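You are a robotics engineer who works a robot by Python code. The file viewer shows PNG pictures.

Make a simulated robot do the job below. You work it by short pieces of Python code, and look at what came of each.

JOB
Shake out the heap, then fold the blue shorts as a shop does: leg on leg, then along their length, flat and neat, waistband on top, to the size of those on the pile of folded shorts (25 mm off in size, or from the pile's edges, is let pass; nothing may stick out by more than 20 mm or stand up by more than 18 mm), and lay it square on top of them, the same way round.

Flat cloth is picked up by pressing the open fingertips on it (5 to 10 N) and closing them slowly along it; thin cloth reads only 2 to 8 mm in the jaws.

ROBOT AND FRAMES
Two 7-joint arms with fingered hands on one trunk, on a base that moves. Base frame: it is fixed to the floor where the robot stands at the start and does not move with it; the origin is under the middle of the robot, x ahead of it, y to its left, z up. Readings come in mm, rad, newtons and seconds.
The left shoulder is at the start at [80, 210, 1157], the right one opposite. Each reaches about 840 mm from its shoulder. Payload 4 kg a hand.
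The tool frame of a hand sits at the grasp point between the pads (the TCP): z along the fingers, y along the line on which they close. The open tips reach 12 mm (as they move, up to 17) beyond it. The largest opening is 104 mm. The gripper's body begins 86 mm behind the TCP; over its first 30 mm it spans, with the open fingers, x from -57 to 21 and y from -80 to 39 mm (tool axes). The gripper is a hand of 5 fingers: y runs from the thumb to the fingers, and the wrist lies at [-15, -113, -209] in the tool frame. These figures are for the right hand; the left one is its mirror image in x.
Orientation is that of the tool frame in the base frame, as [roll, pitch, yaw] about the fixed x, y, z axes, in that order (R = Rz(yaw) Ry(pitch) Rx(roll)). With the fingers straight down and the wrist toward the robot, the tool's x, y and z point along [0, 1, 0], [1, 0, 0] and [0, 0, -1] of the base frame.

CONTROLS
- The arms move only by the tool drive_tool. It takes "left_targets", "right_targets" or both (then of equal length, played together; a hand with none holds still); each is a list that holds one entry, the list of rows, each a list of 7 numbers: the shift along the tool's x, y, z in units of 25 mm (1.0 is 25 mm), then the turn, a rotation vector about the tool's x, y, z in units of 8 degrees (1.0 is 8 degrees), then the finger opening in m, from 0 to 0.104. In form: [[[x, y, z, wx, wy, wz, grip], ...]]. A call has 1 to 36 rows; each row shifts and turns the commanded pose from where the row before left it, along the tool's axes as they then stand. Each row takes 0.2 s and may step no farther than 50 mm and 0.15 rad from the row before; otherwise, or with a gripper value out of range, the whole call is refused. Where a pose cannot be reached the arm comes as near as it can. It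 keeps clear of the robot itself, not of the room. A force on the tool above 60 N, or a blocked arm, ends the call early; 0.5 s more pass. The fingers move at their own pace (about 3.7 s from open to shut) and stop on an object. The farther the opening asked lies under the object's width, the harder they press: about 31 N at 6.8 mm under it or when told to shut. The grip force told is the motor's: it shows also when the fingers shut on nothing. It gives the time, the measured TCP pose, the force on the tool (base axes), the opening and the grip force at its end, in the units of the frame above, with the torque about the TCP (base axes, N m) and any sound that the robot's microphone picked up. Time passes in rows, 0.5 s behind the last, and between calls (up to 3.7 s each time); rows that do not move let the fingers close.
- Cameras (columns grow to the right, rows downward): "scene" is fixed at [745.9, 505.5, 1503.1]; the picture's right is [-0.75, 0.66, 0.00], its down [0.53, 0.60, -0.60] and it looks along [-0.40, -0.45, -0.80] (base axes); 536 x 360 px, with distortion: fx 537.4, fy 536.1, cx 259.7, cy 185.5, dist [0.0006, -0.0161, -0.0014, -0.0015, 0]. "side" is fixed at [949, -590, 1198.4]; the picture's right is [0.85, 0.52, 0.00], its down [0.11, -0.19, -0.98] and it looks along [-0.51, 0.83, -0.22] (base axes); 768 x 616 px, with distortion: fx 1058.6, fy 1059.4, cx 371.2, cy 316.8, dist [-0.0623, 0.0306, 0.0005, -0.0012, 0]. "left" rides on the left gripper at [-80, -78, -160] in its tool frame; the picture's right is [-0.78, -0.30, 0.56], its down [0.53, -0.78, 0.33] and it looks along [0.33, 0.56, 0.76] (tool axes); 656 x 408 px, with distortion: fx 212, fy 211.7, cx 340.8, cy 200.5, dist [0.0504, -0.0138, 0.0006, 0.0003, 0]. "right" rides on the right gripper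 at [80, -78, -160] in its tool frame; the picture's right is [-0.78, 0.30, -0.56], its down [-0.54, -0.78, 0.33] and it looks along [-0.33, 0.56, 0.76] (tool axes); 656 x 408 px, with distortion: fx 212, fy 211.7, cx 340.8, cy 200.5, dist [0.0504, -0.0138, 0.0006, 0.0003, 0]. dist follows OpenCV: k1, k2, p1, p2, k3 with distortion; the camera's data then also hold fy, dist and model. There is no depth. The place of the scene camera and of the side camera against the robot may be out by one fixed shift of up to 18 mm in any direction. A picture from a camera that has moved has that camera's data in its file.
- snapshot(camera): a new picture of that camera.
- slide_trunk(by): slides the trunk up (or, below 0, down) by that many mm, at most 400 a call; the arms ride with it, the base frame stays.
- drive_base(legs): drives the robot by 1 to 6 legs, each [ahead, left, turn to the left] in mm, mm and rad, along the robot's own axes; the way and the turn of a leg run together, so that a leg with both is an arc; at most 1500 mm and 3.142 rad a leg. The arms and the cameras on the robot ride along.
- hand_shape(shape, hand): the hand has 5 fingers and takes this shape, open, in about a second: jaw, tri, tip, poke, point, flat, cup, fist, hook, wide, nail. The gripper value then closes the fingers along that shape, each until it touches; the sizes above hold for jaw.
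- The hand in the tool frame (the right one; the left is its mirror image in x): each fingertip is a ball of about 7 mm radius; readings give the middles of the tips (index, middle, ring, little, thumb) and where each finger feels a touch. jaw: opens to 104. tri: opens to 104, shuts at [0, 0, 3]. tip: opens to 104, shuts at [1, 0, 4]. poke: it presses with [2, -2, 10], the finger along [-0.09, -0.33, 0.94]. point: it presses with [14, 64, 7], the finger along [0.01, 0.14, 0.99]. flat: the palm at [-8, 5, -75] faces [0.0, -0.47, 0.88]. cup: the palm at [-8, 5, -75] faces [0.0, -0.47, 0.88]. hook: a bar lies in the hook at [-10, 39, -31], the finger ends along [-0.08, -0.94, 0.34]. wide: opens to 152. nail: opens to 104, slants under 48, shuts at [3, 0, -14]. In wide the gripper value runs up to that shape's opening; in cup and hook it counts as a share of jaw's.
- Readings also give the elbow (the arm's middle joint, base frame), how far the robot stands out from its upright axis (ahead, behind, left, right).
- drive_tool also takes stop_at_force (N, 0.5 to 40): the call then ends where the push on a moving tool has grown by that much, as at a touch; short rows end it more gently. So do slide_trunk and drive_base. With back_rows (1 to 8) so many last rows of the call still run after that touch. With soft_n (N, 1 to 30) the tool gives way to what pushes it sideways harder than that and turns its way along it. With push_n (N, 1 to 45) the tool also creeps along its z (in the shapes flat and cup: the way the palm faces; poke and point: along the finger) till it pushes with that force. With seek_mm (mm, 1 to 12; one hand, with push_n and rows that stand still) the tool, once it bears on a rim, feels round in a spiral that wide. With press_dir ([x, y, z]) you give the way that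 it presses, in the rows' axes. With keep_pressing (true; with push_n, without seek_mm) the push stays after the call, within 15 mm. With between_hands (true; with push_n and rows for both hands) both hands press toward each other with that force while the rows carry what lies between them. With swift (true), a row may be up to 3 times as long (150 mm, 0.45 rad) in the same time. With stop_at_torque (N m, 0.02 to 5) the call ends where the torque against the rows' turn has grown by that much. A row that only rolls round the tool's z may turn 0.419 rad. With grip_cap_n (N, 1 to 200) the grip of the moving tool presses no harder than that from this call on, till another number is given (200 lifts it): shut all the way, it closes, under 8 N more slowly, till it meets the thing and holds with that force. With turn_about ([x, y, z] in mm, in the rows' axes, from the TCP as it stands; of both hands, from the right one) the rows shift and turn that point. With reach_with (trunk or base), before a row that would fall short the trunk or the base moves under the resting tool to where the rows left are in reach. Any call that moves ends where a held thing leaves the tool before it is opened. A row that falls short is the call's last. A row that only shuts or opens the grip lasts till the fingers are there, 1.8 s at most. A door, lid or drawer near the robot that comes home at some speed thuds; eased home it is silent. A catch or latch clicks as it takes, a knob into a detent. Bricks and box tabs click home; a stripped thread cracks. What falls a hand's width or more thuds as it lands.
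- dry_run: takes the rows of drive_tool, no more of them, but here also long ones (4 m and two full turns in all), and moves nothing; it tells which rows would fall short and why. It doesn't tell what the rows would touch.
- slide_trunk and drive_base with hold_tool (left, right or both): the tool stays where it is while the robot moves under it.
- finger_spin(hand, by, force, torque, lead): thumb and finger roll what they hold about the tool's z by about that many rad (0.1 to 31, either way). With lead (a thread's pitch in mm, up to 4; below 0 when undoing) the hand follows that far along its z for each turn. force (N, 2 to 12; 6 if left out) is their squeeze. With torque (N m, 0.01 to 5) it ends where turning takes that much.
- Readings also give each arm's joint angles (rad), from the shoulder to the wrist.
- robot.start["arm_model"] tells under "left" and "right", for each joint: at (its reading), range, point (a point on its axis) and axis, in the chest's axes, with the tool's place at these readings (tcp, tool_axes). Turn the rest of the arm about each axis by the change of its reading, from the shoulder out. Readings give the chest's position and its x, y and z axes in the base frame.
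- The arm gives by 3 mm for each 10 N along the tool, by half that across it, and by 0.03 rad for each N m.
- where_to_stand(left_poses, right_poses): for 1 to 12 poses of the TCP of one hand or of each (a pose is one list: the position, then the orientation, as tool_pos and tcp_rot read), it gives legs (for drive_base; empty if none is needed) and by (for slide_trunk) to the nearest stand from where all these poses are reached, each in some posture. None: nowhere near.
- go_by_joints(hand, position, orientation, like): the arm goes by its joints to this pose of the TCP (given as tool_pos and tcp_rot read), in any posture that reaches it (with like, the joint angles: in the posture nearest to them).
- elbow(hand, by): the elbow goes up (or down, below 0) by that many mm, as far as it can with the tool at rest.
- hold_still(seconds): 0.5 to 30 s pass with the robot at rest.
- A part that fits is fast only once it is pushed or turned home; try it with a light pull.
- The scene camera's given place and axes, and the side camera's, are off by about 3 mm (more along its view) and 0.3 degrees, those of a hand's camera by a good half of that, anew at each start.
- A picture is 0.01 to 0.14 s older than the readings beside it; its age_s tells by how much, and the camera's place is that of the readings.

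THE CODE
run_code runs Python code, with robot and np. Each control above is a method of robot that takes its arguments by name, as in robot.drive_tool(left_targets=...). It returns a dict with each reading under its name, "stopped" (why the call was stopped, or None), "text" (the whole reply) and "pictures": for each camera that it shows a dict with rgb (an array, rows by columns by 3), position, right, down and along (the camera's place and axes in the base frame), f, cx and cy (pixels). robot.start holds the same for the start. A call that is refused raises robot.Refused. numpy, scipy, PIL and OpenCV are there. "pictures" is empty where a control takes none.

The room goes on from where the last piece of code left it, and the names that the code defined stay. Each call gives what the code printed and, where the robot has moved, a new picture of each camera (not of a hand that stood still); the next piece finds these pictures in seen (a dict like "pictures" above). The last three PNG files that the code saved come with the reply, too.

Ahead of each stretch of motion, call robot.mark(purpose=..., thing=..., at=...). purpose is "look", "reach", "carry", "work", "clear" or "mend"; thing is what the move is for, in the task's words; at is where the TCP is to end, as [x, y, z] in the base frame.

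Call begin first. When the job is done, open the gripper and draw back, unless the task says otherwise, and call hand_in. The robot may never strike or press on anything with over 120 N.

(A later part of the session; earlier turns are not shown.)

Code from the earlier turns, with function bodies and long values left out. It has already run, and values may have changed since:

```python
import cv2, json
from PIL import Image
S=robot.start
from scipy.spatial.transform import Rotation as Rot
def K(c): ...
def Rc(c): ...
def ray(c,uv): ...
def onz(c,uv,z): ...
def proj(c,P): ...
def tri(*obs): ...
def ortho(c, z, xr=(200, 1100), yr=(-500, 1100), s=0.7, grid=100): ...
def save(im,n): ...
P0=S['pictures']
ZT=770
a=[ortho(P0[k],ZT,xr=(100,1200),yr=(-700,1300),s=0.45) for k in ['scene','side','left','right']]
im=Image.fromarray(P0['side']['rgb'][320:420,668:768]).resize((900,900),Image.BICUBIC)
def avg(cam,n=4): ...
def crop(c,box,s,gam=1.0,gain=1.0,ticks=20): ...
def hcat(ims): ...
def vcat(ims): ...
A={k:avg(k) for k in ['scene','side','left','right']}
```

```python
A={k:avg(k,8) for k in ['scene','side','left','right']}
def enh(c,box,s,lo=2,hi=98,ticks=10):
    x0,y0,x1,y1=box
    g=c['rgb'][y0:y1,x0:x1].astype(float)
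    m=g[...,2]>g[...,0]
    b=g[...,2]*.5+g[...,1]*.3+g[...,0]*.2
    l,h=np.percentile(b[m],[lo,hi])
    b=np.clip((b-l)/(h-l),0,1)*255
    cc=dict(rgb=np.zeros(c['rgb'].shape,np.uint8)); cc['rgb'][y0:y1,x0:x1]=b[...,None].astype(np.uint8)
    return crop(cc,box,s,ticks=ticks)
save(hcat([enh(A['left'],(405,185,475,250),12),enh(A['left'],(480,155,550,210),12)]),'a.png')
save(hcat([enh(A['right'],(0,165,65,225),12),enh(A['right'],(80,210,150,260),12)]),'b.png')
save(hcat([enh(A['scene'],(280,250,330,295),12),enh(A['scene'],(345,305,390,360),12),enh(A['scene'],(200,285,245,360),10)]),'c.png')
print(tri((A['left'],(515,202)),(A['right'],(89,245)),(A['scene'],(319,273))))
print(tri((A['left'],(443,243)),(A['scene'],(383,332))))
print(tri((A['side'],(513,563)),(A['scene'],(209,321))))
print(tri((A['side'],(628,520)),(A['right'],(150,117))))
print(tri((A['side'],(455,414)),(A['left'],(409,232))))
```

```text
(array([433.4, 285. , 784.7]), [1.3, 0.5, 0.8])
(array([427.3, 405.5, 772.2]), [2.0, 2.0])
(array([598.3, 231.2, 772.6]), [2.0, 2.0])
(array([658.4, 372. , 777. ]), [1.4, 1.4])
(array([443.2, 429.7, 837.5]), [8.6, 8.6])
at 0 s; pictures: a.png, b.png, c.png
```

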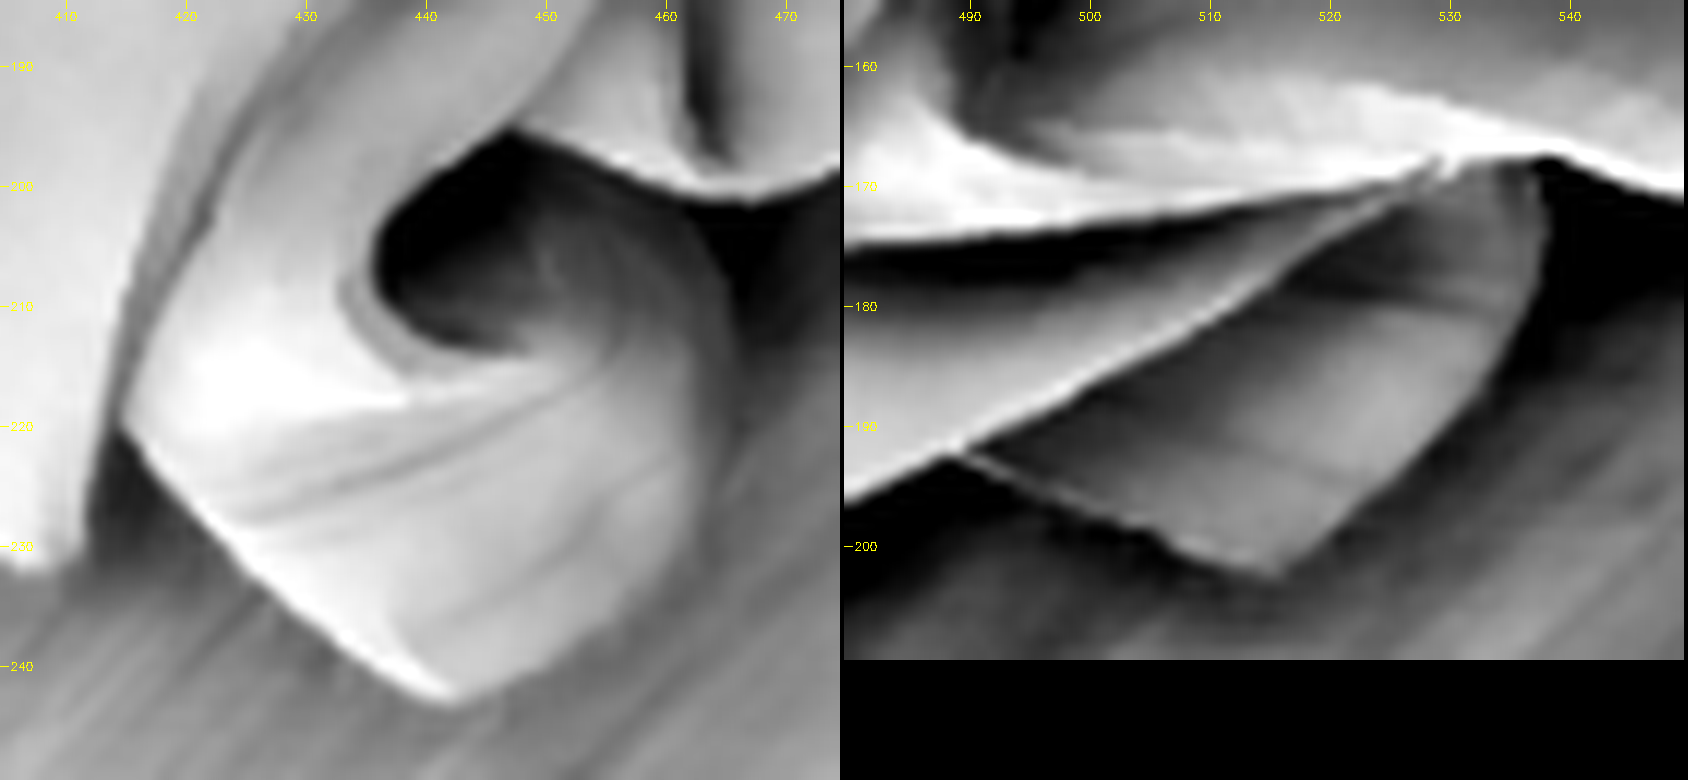

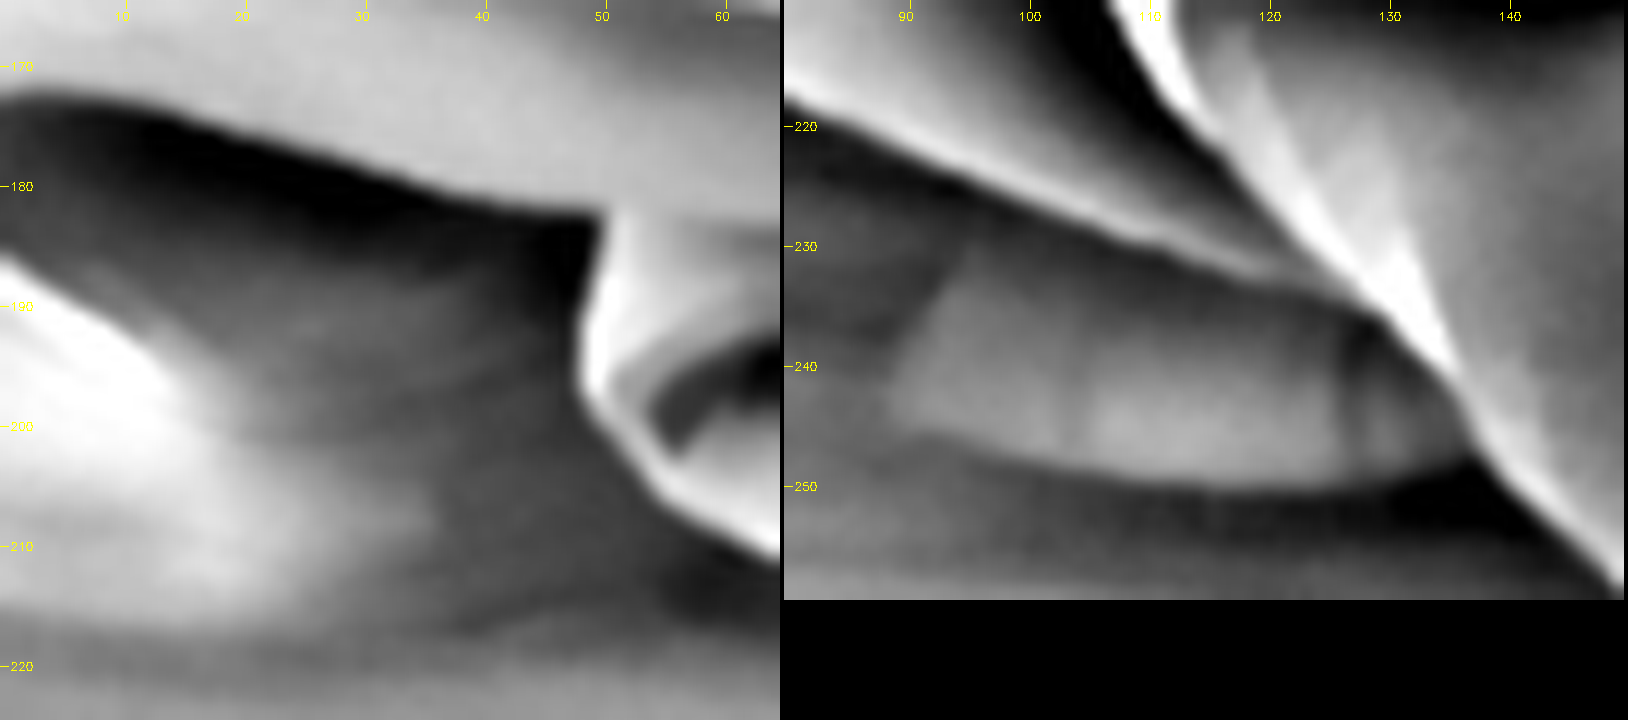

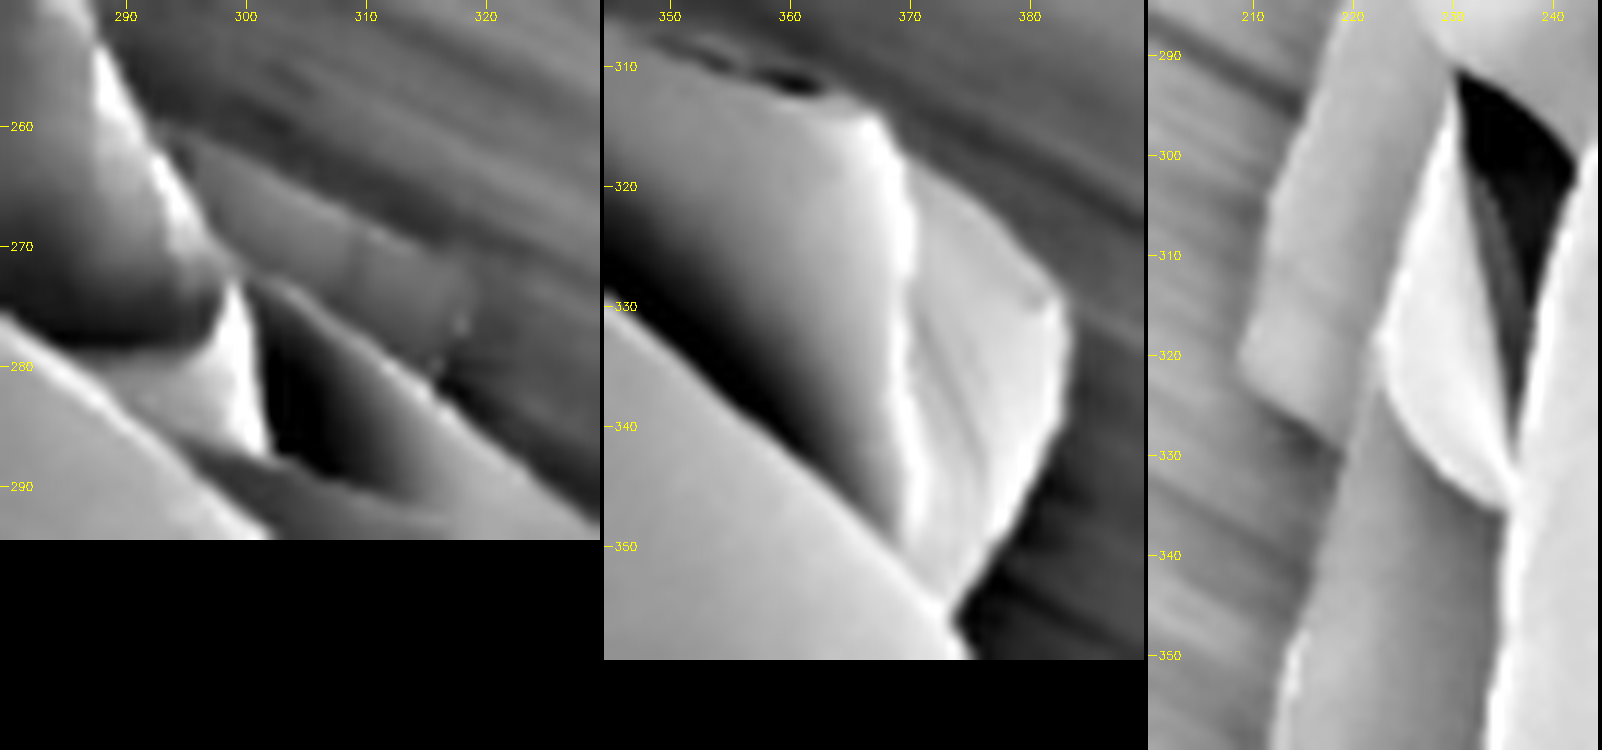

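```python
def edgefit(c,p0,p1,n=30,w=6):
    g=c['rgb'].astype(float); s=g[...,0]-g[...,2]
    from scipy.ndimage import map_coordinates as mc
    p0=np.array(p0,float);p1=np.array(p1,float);d=(p1-p0)/np.linalg.norm(p1-p0);nn=np.array([-d[1],d[0]]);out=[]
    for t in np.linspace(0,1,n):
        p=p0+(p1-p0)*t;ts=np.arange(-w,w,.1);q=p+ts[:,None]*nn
        v=mc(s,[q[:,1],q[:,0]],order=1);gr=np.abs(np.convolve(v,np.r_[np.ones(10),-np.ones(10)],'same'));gr[:12]=0;gr[-12:]=0
        out.append(q[gr.argmax()])
    return np.array(out)
for k,p0,p1 in [('scene',(10,11),(100,50)),('scene',(160,76),(470,209)),('side',(350,331),(50,604)),('side',(380,320),(690,335)),('left',(378,4),(272,152)),('right',(240,7),(435,140)),('right',(310,405),(465,372))]:
    e=edgefit(A[k],p0,p1);W=np.array([onz(A[k],p,770) for p in e])[:,:2]
    m=W.mean(0);u,s,vt=np.linalg.svd(W-m);d=vt[0];ang=np.degrees(np.arctan2(d[1],d[0]))%90
    t=np.radians(17.5);print(k,m.round(),'ang',ang.round(2),'u,v',(m@[np.cos(t),np.sin(t)]).round(),(m@[-np.sin(t),np.cos(t)]).round(),'rms',(s[1]/np.sqrt(len(W))).round(1))
for n,pts in dict(Acorner=[(443,243)],Awaist=[(455,236),(462,230),(465,215)],Aside=[(430,234),(415,220)],Bcorner=[(515,202)],Bwaist=[(488,192)],Bside=[(525,194),(534,182),(537,170)]).items():
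    print(n,[onz(A['left'],p,778).round() for p in pts])
a=[ortho(A[k],778,xr=(370,560),yr=(170,480),s=3,grid=20) for k in ['scene','left','right']]
save(vcat([hcat(a[:2]),a[2]]),'o.png')
```

```text
scene [ 446. -504.] ang 18.07 u,v 274.0 -614.0 rms 0.3
scene [253.  83.] ang 18.16 u,v 267.0 3.0 rms 0.5
side [167. 336.] ang 18.21 u,v 260.0 270.0 rms 0.3
side [ 236. 1127.] ang 17.94 u,v 564.0 1004.0 rms 1.3
left [1128.  453.] ang 18.37 u,v 1212.0 93.0 rms 1.1
right [1242.   99.] ang 17.48 u,v 1214.0 -279.0 rms 1.0
right [ 400. -357.] ang 18.14 u,v 274.0 -461.0 rms 0.2
Acorner [array([427., 403., 778.])]
Awaist [array([428., 381., 778.]), array([432., 366., 778.]), array([452., 349., 778.])]
Aside [array([450., 414., 778.]), array([487., 423., 778.])]
Bcorner [array([435., 282., 778.])]
Bwaist [array([468., 300., 778.])]
Bside [array([439., 265., 778.]), array([449., 246., 778.]), array([463., 231., 778.])]
at 0 s; pictures: o.png
```

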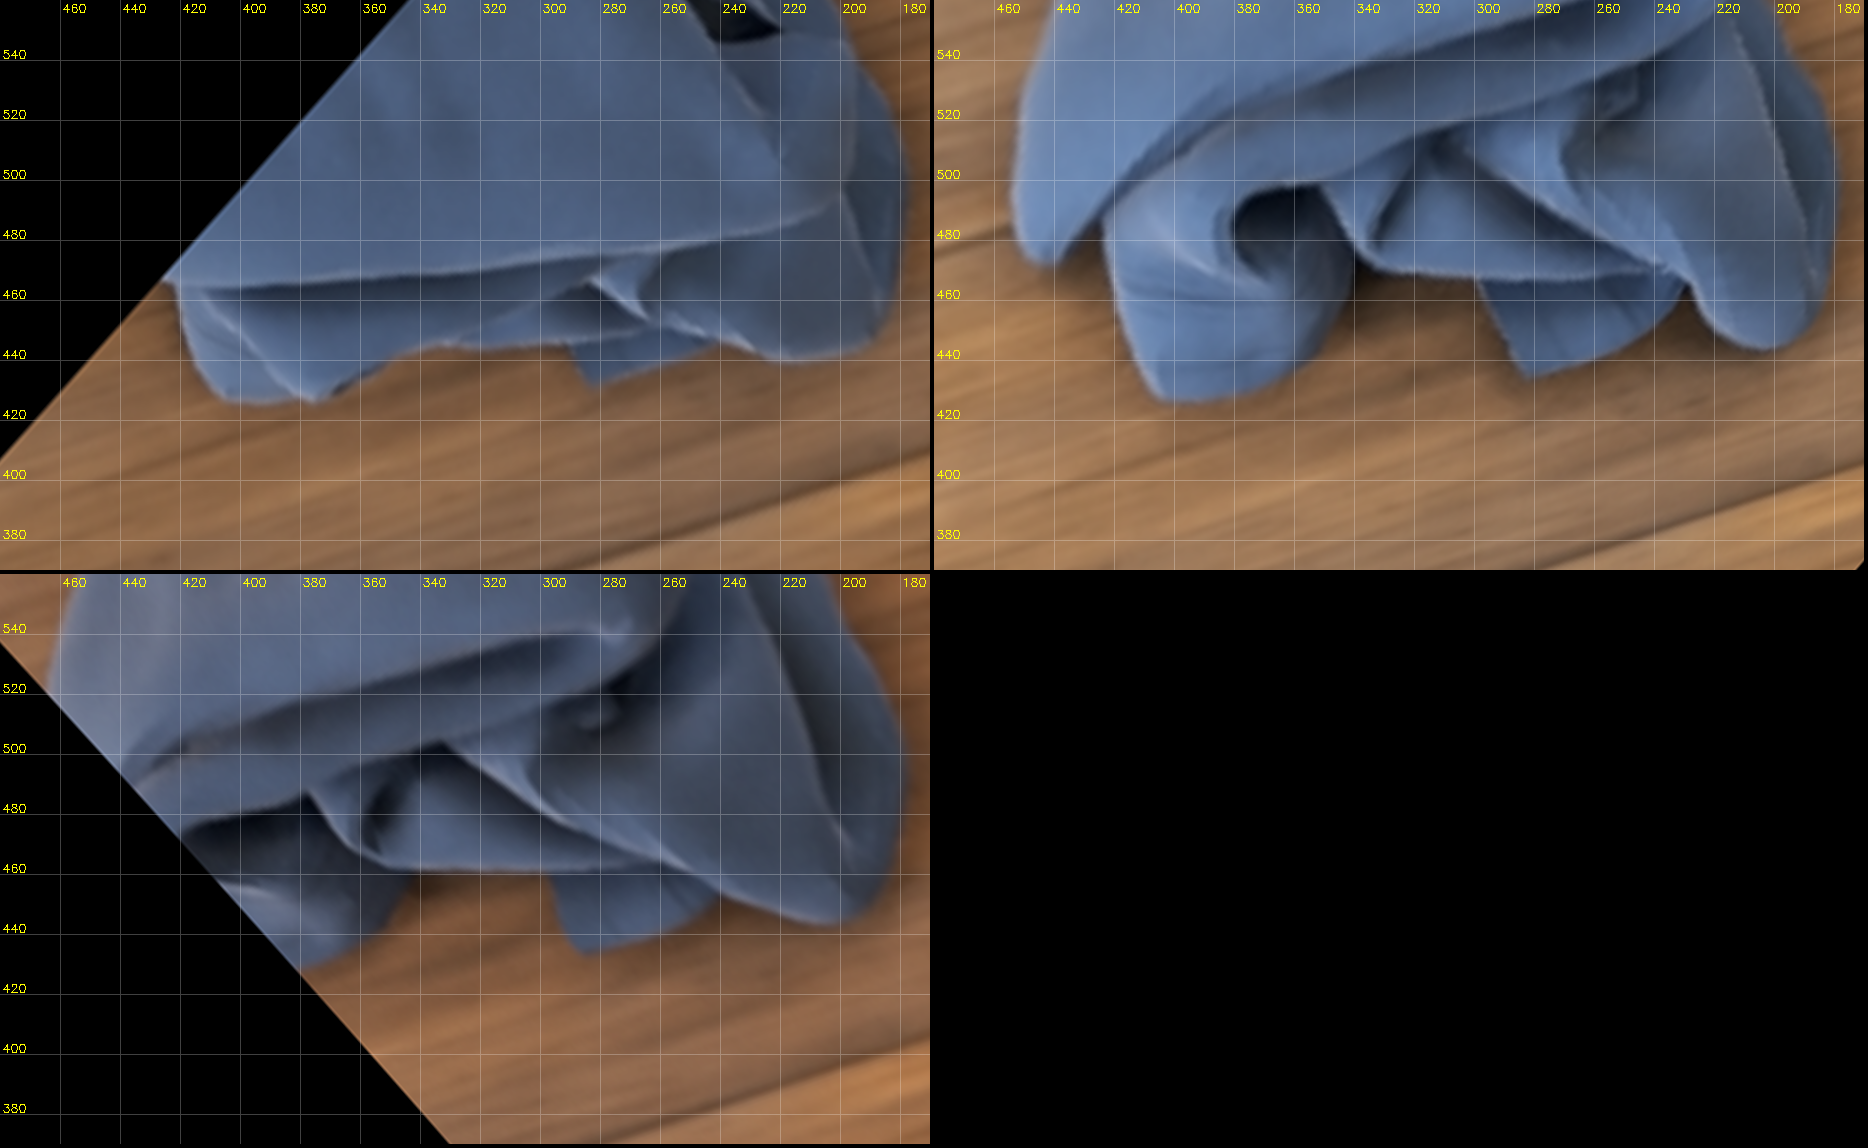

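```python
TH=np.radians(18.15); RT=Rot.from_euler('z',TH)
def T2B(p): return RT.apply(np.array(p,float))
def B2T(p): return RT.inv().apply(np.array(p,float))
def camT(c):
    c=dict(c)
    for k in ['position','right','down','along']: c[k]=B2T(c[k])
    return c
ST={'r':S}
def upd(r,show=True):
    ST['r']={**ST['r'],**r}
    if show: stat(r)
    return r
def stat(r=None):
    r=r or ST['r']; R=ST['r']
    print('stopped:',r.get('stopped'),'clock',R['clock'])
    for h in ['left','right']:
        p,q=pose(h); print(h,'T',p.round(1),'ypr',np.round(ypr(q),1),'F',np.round(B2T(R[h+'_force']),1),'w',R[h+'_gripper_width'],'gf',R[h+'_gripper_force'],'elb',B2T(R[h+'_elbow']).round())
    b=R['robot x, y, heading'];print('base T',B2T([b[0],b[1],0])[:2].round(),'hd',round(np.degrees(b[2]-TH),1),'chest z',R['chest position'][2])
R0=Rot.from_matrix(np.array([[0,1,0],[1,0,0],[0,0,-1.]]).T)
def ori(yaw=0,pitch=0,roll=0):
    # table frame; yaw of closing line; pitch>0: fingers point ahead; roll>0: fingers point left
    return Rot.from_euler('z',yaw,degrees=True)*Rot.from_euler('y',-pitch,degrees=True)*Rot.from_euler('x',roll,degrees=True)*R0
def ypr(q):
    e=(q*R0.inv()).as_euler('ZYX',degrees=True); return e[0],-e[1],e[2]
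def pose(h):
    R=ST['r']; return B2T(R[h+'_tool_pos']),RT.inv()*Rot.from_euler('xyz',R[h+'_tcp_rot'])
def leg_to(u,v,hd):
    b=ST['r']['robot x, y, heading']; tgt=T2B([u,v,0])[:2]; th=TH+np.radians(hd)-b[2]
    d=Rot.from_euler('z',-b[2]).apply([*(tgt-np.array(b[:2])),0])[:2]
    if abs(th)>1e-3:
        V=np.array([[np.sin(th),-(1-np.cos(th))],[1-np.cos(th),np.sin(th)]])/th; d=np.linalg.solve(V,d)
    return [float(d[0]),float(d[1]),float(th)]
def mark(p,t,at): robot.mark(purpose=p,thing=t,at=[float(x) for x in T2B(at)])
L=leg_to(20,110,0);print(L)
mark('reach','blue shorts',[513,178,1080])
r=upd(robot.drive_base(legs=[L]));print(r['text'])
```

```text
[5.717211078508513, 113.85361915689944, 0.3167772592369708]
stopped: None clock 1.9
left T [ 432.4  567.9 1021.7] ypr [-0.  -0.1 -0.2] F [ 0.1 -1.  -0.6] w 103.7 gf 0.1 elb [ 108.  586. 1018.]
right T [ 516.8  177.8 1079.9] ypr [-0.  -0.1 -0.3] F [-0.7 -2.5  0.4] w 103.7 gf 0.1 elb [ 191.  175. 1076.]
base T [ 21. 111.] hd -0.2 chest z 1156.6
clock: 1.9
left_tool_pos: [234.0, 674.3, 1021.7]
left_tcp_rot: [-3.14, 0.003, 1.887]
left_force: [0.4, -0.9, -0.6]
left_ft_torque: [0.51, -0.03, 0.18]
left_gripper_width: 103.7
left_gripper_force: 0.1
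left_shape: jaw
left_fingertips: [[-5.9, 58.3, 2.9], [11.6, 58.7, 3.7], [27.6, 59.6, -0.3], [42.8, 56.8, -19.2], [0.6, -59.4, 1.3]]
left_joint angles: [1.503, 1.134, -0.81, 1.784, 1.206, -1.703, -0.044]
left_elbow: [-80.1, 590.1, 1018.0]
right_tool_pos: [435.7, 329.9, 1079.9]
right_tcp_rot: [-3.14, 0.005, 1.887]
right_force: [0.1, -2.6, 0.4]
right_ft_torque: [0.43, -0.19, 0.17]
right_gripper_width: 103.7
right_gripper_force: 0.1
right_shape: jaw
right_fingertips: [[5.8, 57.4, 4.1], [-11.0, 58.5, 4.2], [-28.0, 58.0, 0.3], [-43.9, 56.9, -19.0], [0.3, -59.3, 1.6]]
right_joint angles: [-1.216, 1.347, 0.738, 1.471, -1.162, -1.695, 0.01]
right_elbow: [127.0, 226.0, 1076.0]
trunk travel left (down, up): [-532.0, 308.0]
robot x, y, heading: [-14.6, 112.5, 0.313]
stands out: [570.0, 270.0, 550.0, 290.0]
chest position: [-10.9, 115.3, 1156.6]
chest axes: [[0.9509, 0.3094, -0.0017], [-0.3094, 0.9509, -0.0033], [0.0006, 0.0036, 1.0]]
at 2 s; pictures: scene, right, left, side
```

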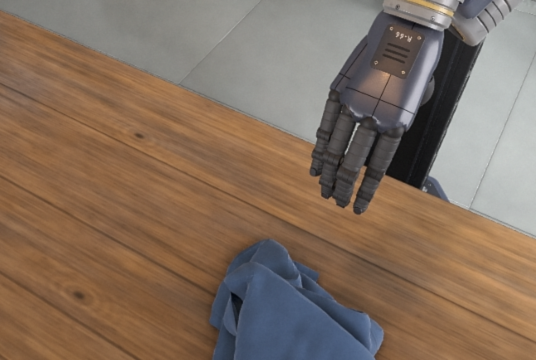

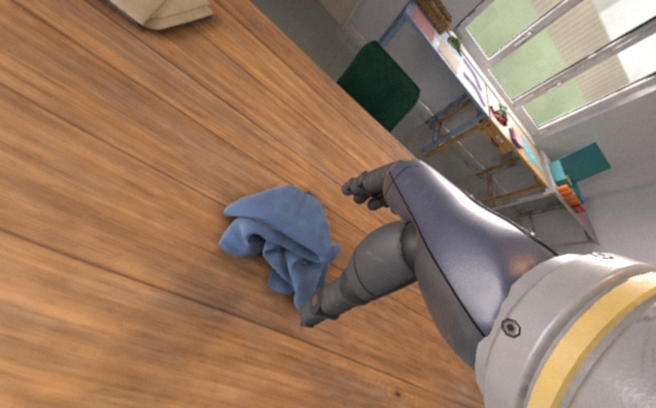

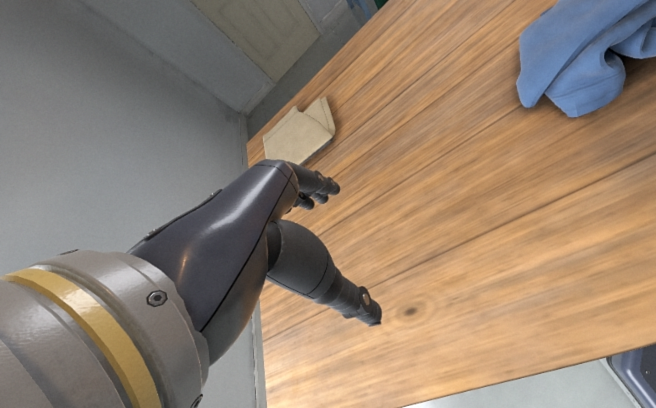

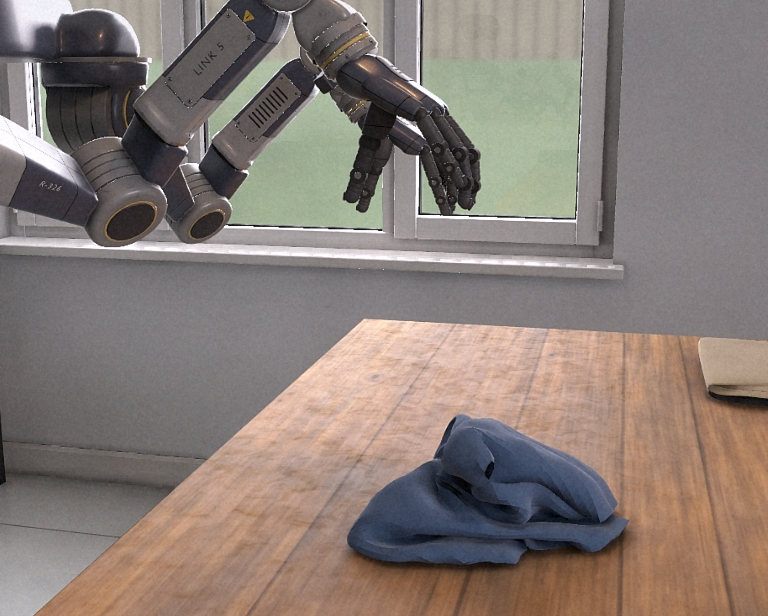

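```python
A0={k:camT(v) for k,v in A.items()}
def snapT(cams=('scene','side','left','right'),n=4): return {k:camT(avg(k,n)) for k in cams}
A1=snapT(n=8)
save(hcat([crop(A1['left'],(250,85,350,175),9,ticks=10),crop(A1['right'],(100,0,230,45),7,ticks=10)]),'a.png')
save(hcat([ortho(A1[k],795,xr=(750,1200),yr=(550,1000),s=1.4,grid=50) for k in ['left','right','side']]),'b.png')
save(hcat([crop(A1['left'],(505,0,656,130),6,gain=1.2),crop(A1['right'],(210,175,350,320),6,gain=1.3)]),'c.png')
```

```text
at 2 s; pictures: a.png, b.png, c.png
```

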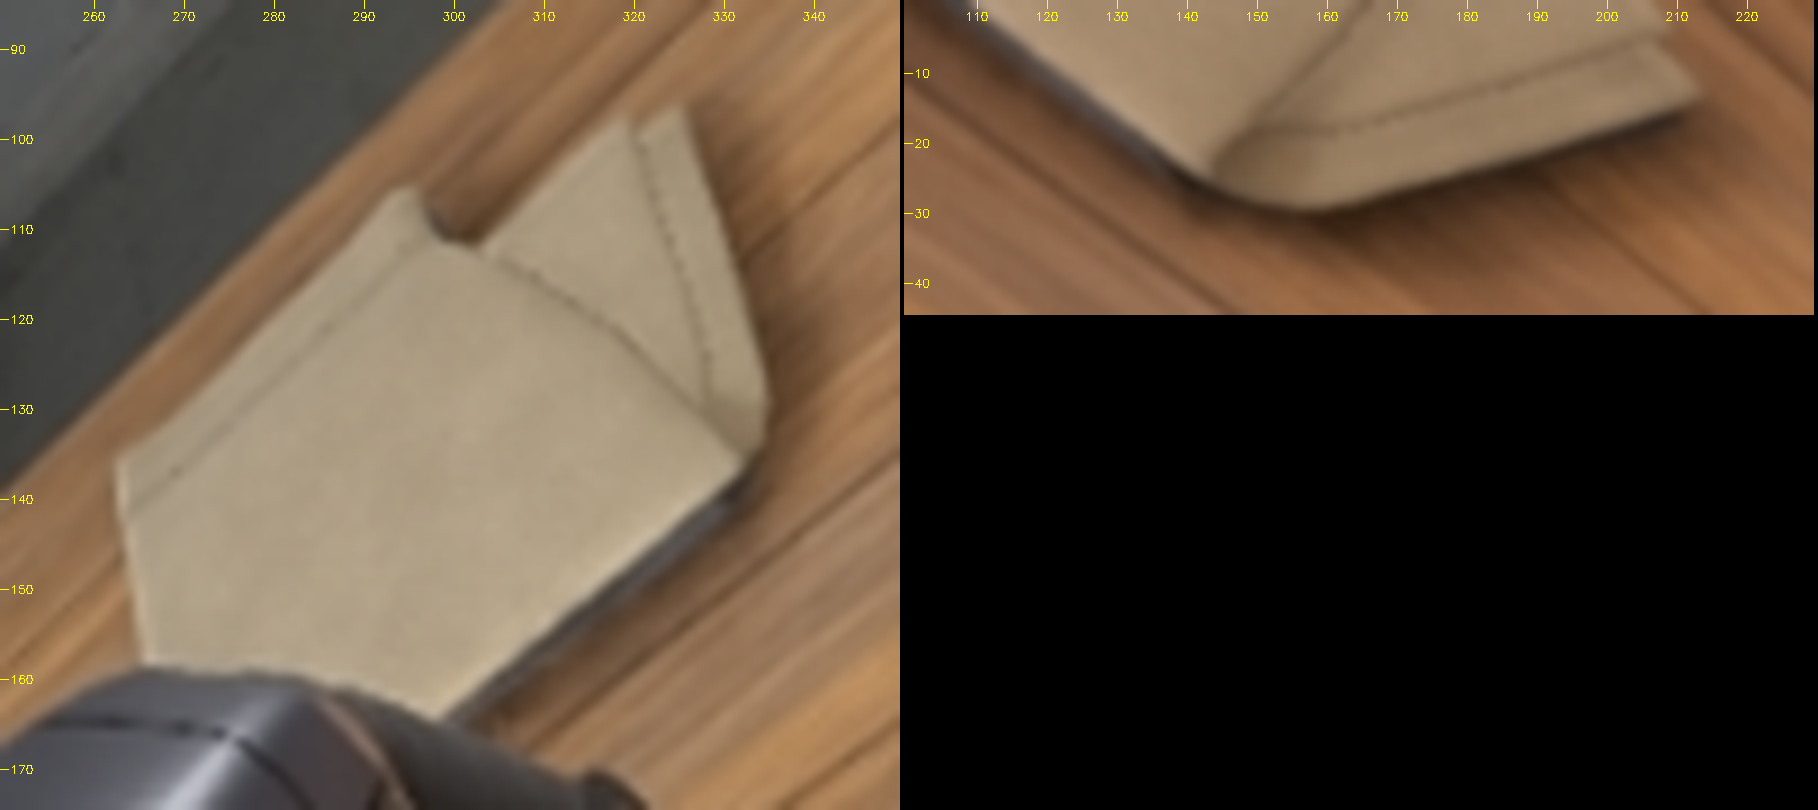

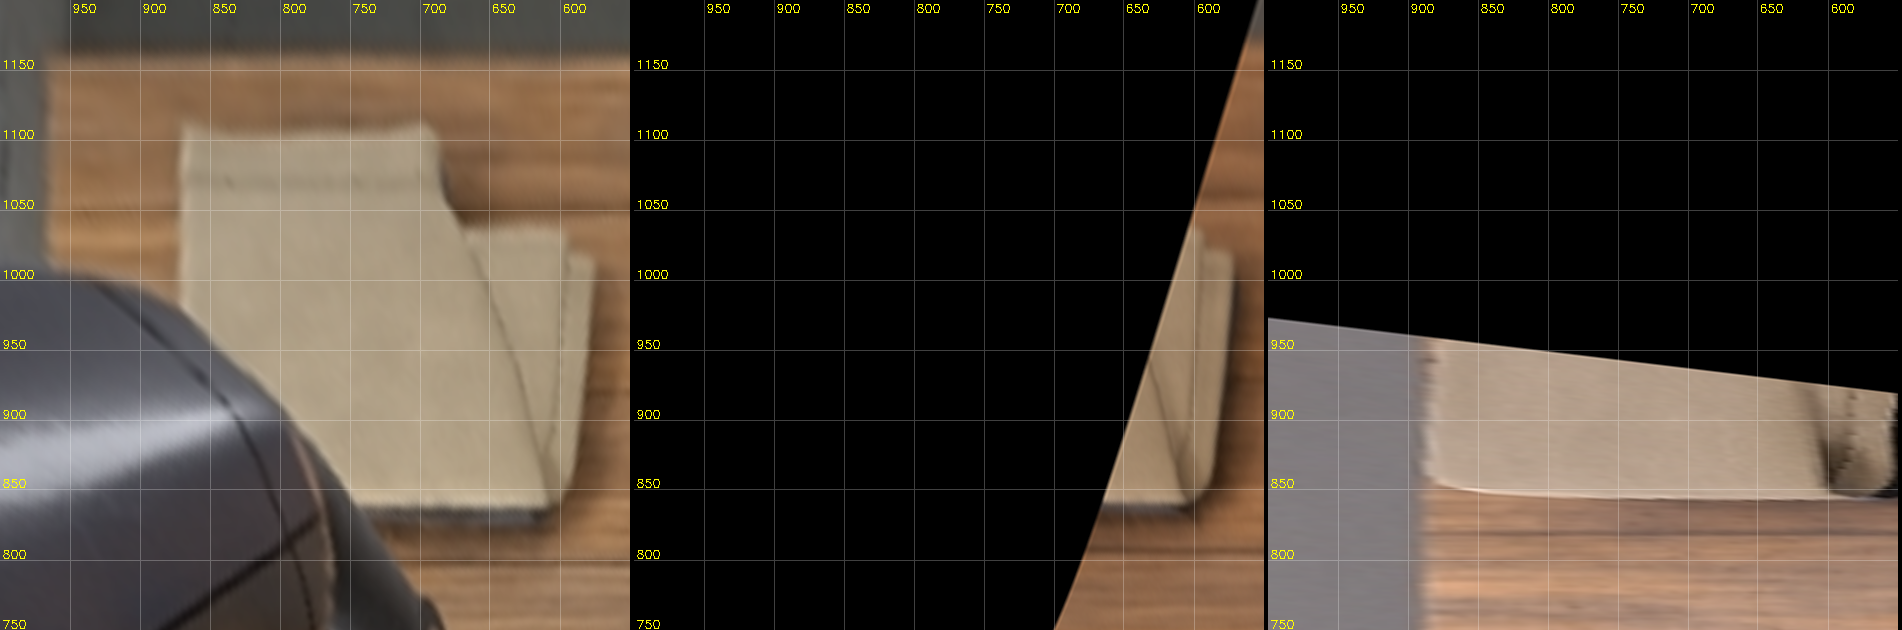

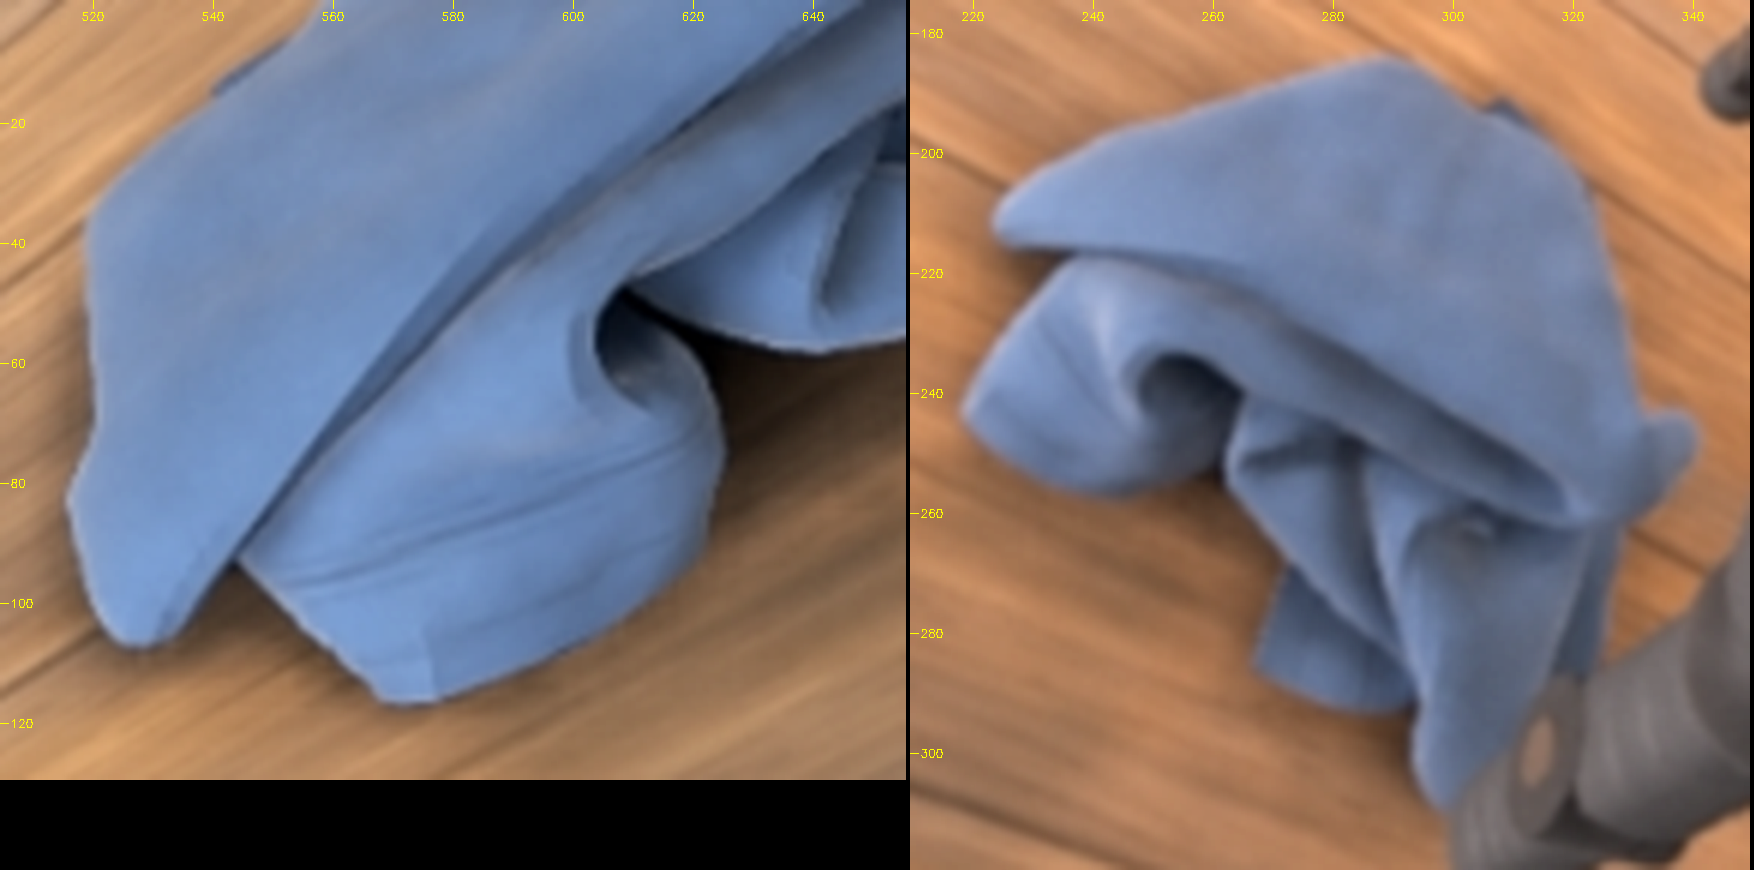

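```python
print('A corner',tri((A0['left'],(442.5,242.5)),(A1['left'],(572,117)),(A1['right'],(218,243))))
print('A band line side end',tri((A0['left'],(423,228)),(A1['left'],(551,97)),(A1['right'],(229,225))))
print('A side at top',tri((A0['left'],(414.5,220)),(A1['left'],(544,92))))
print('B corner',tri((A0['left'],(515,202)),(A0['right'],(89,245)),(A1['right'],(267,285))))
print('tip',tri((A0['left'],(408,232)),(A1['left'],(528,107)),(A1['right'],(223,212))))
print('overhang left end',tri((A0['left'],(464,200)),(A0['right'],(56,206)),(A1['left'],(641,57)),(A1['right'],(263,255))))
print('overhang right end',tri((A0['left'],(530,168)),(A0['right'],(131,234)),(A1['right'],(292,284))))
print('bulge',tri((A0['left'],(574,165)),(A0['right'],(165,264)),(A1['right'],(298,308))))
print('top',tri((A0['left'],(498,124)),(A0['right'],(158,193)),(A1['right'],(319,258))))
a=[ortho(c,780,xr=(440,640),yr=(20,320),s=3,grid=20) for c in [A0['left'],A1['right'],A1['left'],A0['right']]]
save(vcat([hcat(a[:2]),hcat(a[2:])]),'o.png')
```

```text
A corner (array([534.7, 254.3, 769.4]), [4.3, 1.7, 3.7])
A band line side end (array([569.8, 257.4, 789.9]), [4.8, 4.2, 4.1])
A side at top (array([594.5, 251.4, 779.6]), [0.2, 0.2])
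B corner (array([500.5, 136.8, 782.9]), [2.5, 0.8, 2.7])
tip (array([587.7, 280.1, 778. ]), [3.3, 0.1, 3.3])
overhang left end (array([543.3, 177.8, 807.3]), [3.7, 1.4, 0.2, 2.8])
overhang right end (array([516.4,  95.8, 808.4]), [5.7, 3.0, 5.5])
bulge (array([486.1,  48.1, 766.6]), [3.8, 0.5, 4.2])
top (array([572.3,  80. , 855.9]), [6.5, 1.2, 7.4])
at 2 s; pictures: o.png
```

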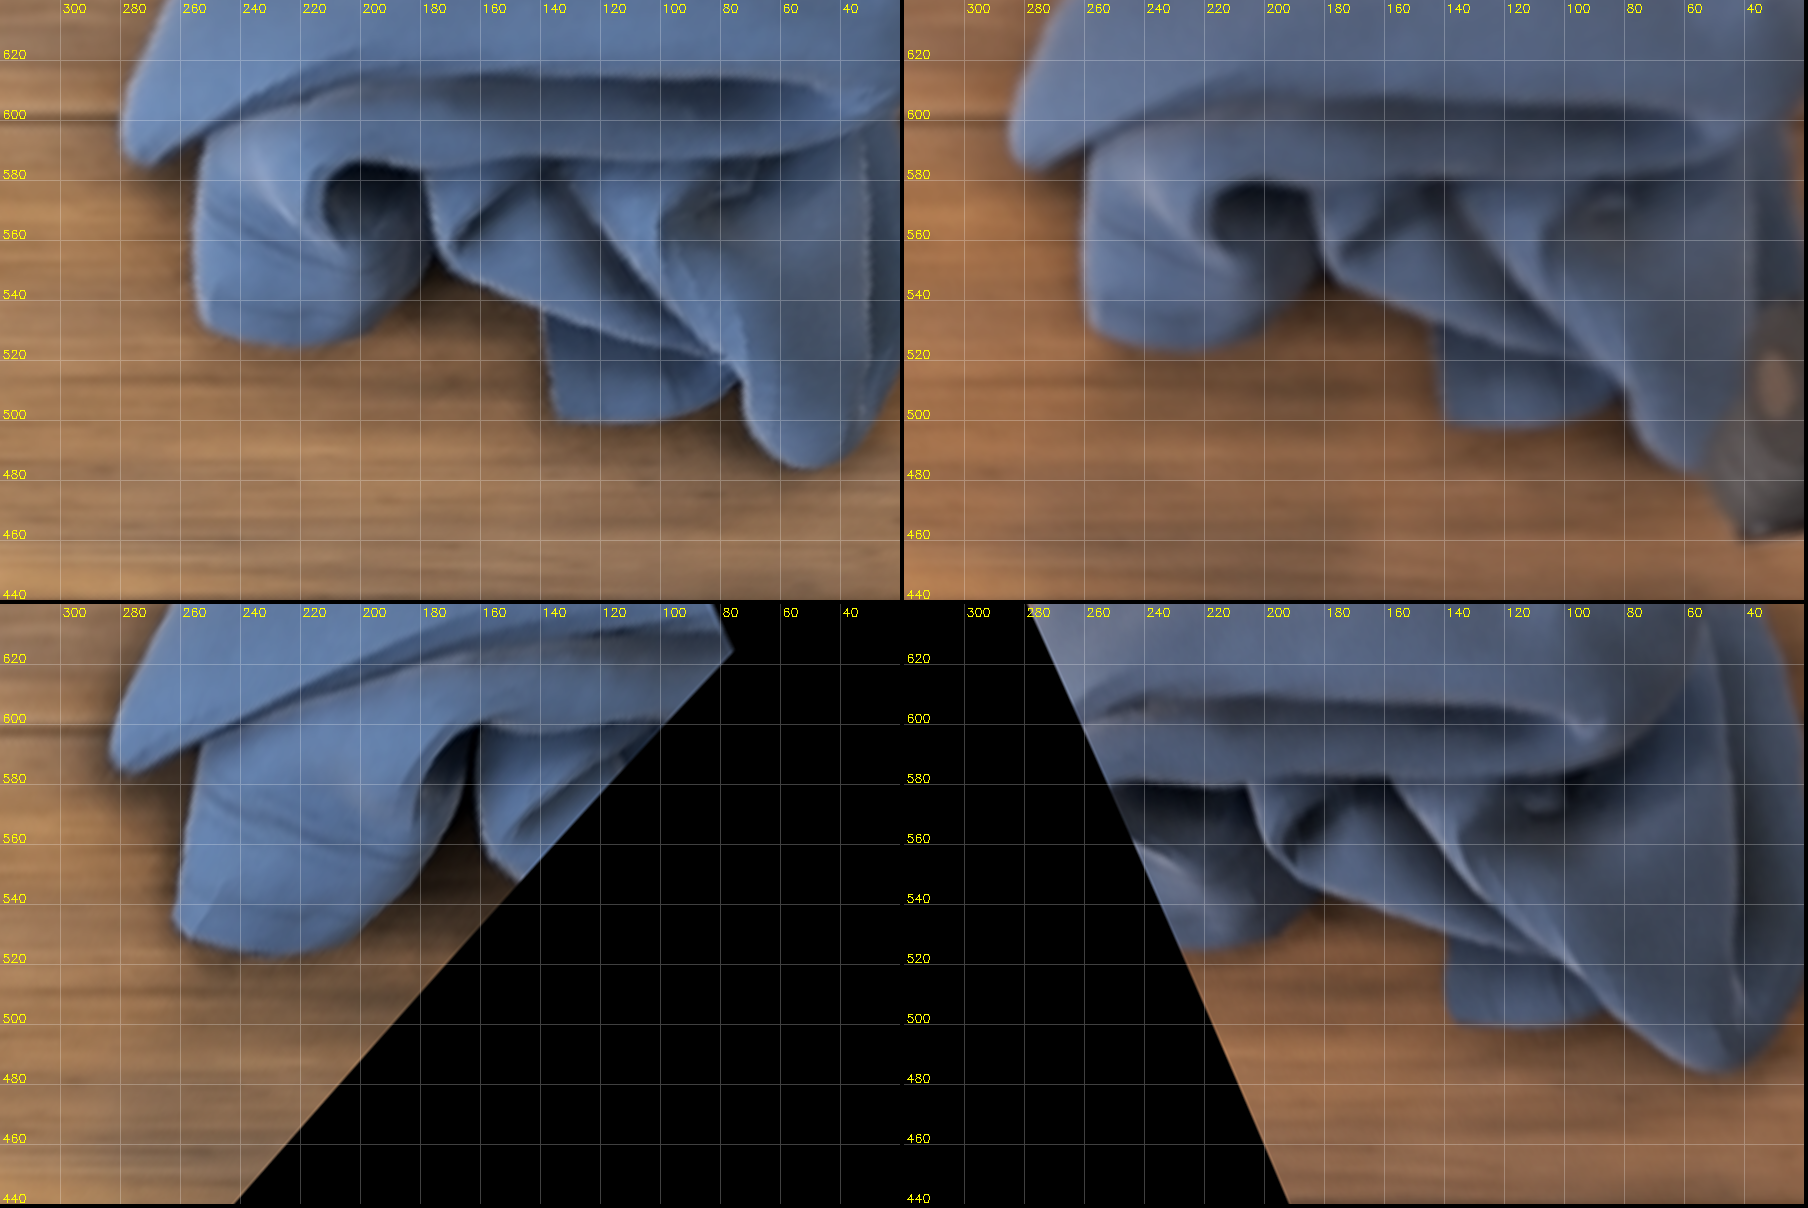

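```python
from scipy.spatial.transform import Slerp, RotationSpline
from scipy.interpolate import PchipInterpolator, CubicSpline
GR={'left':0.104,'right':0.104}
def torows(h,P,Q,G,start=None):
    p,q=start or pose(h);rows=[]
    for i in range(len(P)):
        d=q.inv().apply(P[i]-p)/25; w=np.degrees((q.inv()*Q[i]).as_rotvec())/8
        rows.append([*map(float,d),*map(float,w),float(np.clip(G[i],0,0.104))]);p,q=P[i],Q[i]
    return rows
def ease(n,a=.25,b=.25):
    t=(np.arange(1000)+.5)/1000;v=np.minimum(1,np.minimum(t/max(a,1e-6),(1-t)/max(b,1e-6)));s=np.r_[0,np.cumsum(v)];s/=s[-1]
    return np.interp(np.arange(1,n+1)/n,np.linspace(0,1,1001),s)
def path(h,wps,n,ts=None,a=.25,b=.25,start=None,g0=None):
    # wps: (pos, (yaw,pitch,roll), grip in mm or None)
    p,q=start or pose(h);g=GR[h] if g0 is None else g0
    Ps=[p]+[np.array(w[0],float) for w in wps];E=[np.array(ypr(q))]+[np.array(w[1],float) for w in wps]
    if ts is None:
        d=[max(np.linalg.norm(Ps[i+1]-Ps[i]),np.abs(E[i+1]-E[i]).max()*5,1) for i in range(len(wps))];ts=np.cumsum(d)/np.sum(d)
    T=np.r_[0,ts];s=ease(n,a,b)
    P=PchipInterpolator(T,np.array(Ps))(s);EE=PchipInterpolator(T,np.array(E))(s);Q=[ori(*e) for e in EE]
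    gs=[]
    for w in wps:
        if len(w)>2 and w[2] is not None:g=w[2]/1000
        gs.append(g)
    G=[gs[min(np.searchsorted(T,x-1e-9)-1,len(gs)-1)] for x in s]
    return torows(h,P,Q,G,start=(p,q))
def chk(rows):
    a=np.array(rows);return round(np.linalg.norm(a[:,:3],axis=1).max()*25,1),round(np.radians(np.linalg.norm(a[:,3:6],axis=1).max()*8),3)
def kw(L,R):
    k={}
    if L is not None:k['left_targets']=[L]
    if R is not None:k['right_targets']=[R]
    return k
def dry(L=None,R=None):
    print('steps',[chk(x) for x in (L,R) if x is not None]);print(robot.dry_run(**kw(L,R))['text'])
def go(L=None,R=None,show=True,**k):
    r=robot.drive_tool(**kw(L,R),**k)
    if L is not None:GR['left']=L[-1][6]
    if R is not None:GR['right']=R[-1][6]
    return upd(r,show)
def tips(h):
    p,q=pose(h);return p+q.apply(np.array(ST['r'][h+'_fingertips']))
def touch(r): print([l for l in r['text'].split('\n') if 'touch' in l or 'sound' in l])
L=path('left',[((528,255,850),(-55,3,0),46)],14)
R=path('right',[((480,115,930),(7,2,0),46),((475,119,835),(10,3,0),46)],14)
dry(L,R)
```

```text
steps [(np.float64(35.2), np.float64(0.092)), (np.float64(25.8), np.float64(0.02))]
every row is in reach
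left fingertips at the last pose, as now bent (base frame): [[465.0, 365.0, 851.0], [476.0, 378.0, 850.0], [486.0, 391.0, 854.0], [492.0, 405.0, 873.0], [375.0, 440.0, 846.0]]
right fingertips at the last pose, as now bent (base frame): [[462.0, 292.0, 835.0], [471.0, 277.0, 834.0], [479.0, 262.0, 838.0], [484.0, 247.0, 857.0], [362.0, 231.0, 830.0]]
at 2 s; pictures: scene, side
```

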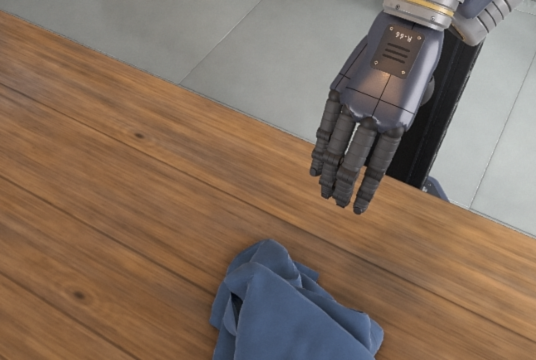

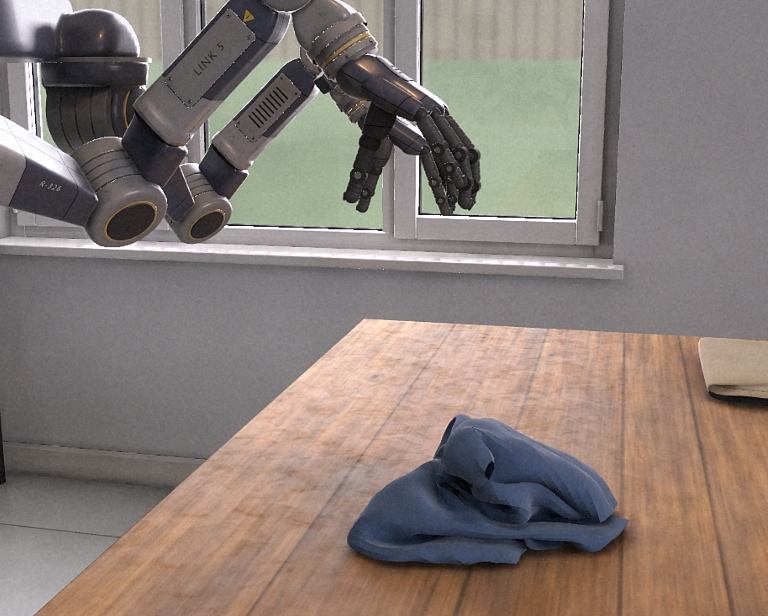

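```python
mark('reach','waistband ends of the blue shorts',[475,119,835])
r=go(L,R);print(r['left_fingertips'],r['right_fingertips'])
A2=snapT(n=3)
save(hcat([crop(A2['left'],(280,80,560,360),3.2,gain=1.2),crop(A2['right'],(120,80,400,360),3.2,gain=1.3)]),'a.png')
a=[ortho(A2[k],780,xr=(440,640),yr=(20,320),s=3,grid=20) for k in ['left','right']]
save(hcat(a),'o.png')
```

```text
stopped: None clock 5.8
left T [526.5 252.4 850.7] ypr [-55.    2.9  -0.1] F [ 1.5 -0.7  0.2] w 46.4 gf 0.2 elb [222. 501. 948.]
right T [474.3 117.6 835.2] ypr [9.9 3.1 0.1] F [0.2 0.  2.2] w 45.2 gf 0.1 elb [ 86.  57. 901.]
base T [ 21. 111.] hd -0.2 chest z 1156.3
[[-6.1, 30.2, 4.0], [11.9, 30.2, 3.7], [27.6, 31.3, -0.1], [43.0, 32.8, -11.9], [-0.4, -30.4, 2.9]] [[5.6, 29.8, 4.5], [-11.4, 30.3, 4.0], [-26.5, 30.5, 0.1], [-42.7, 32.8, -12.2], [0.3, -31.1, 3.9]]
at 6 s; pictures: scene, right, left, side, a.png, o.png
```

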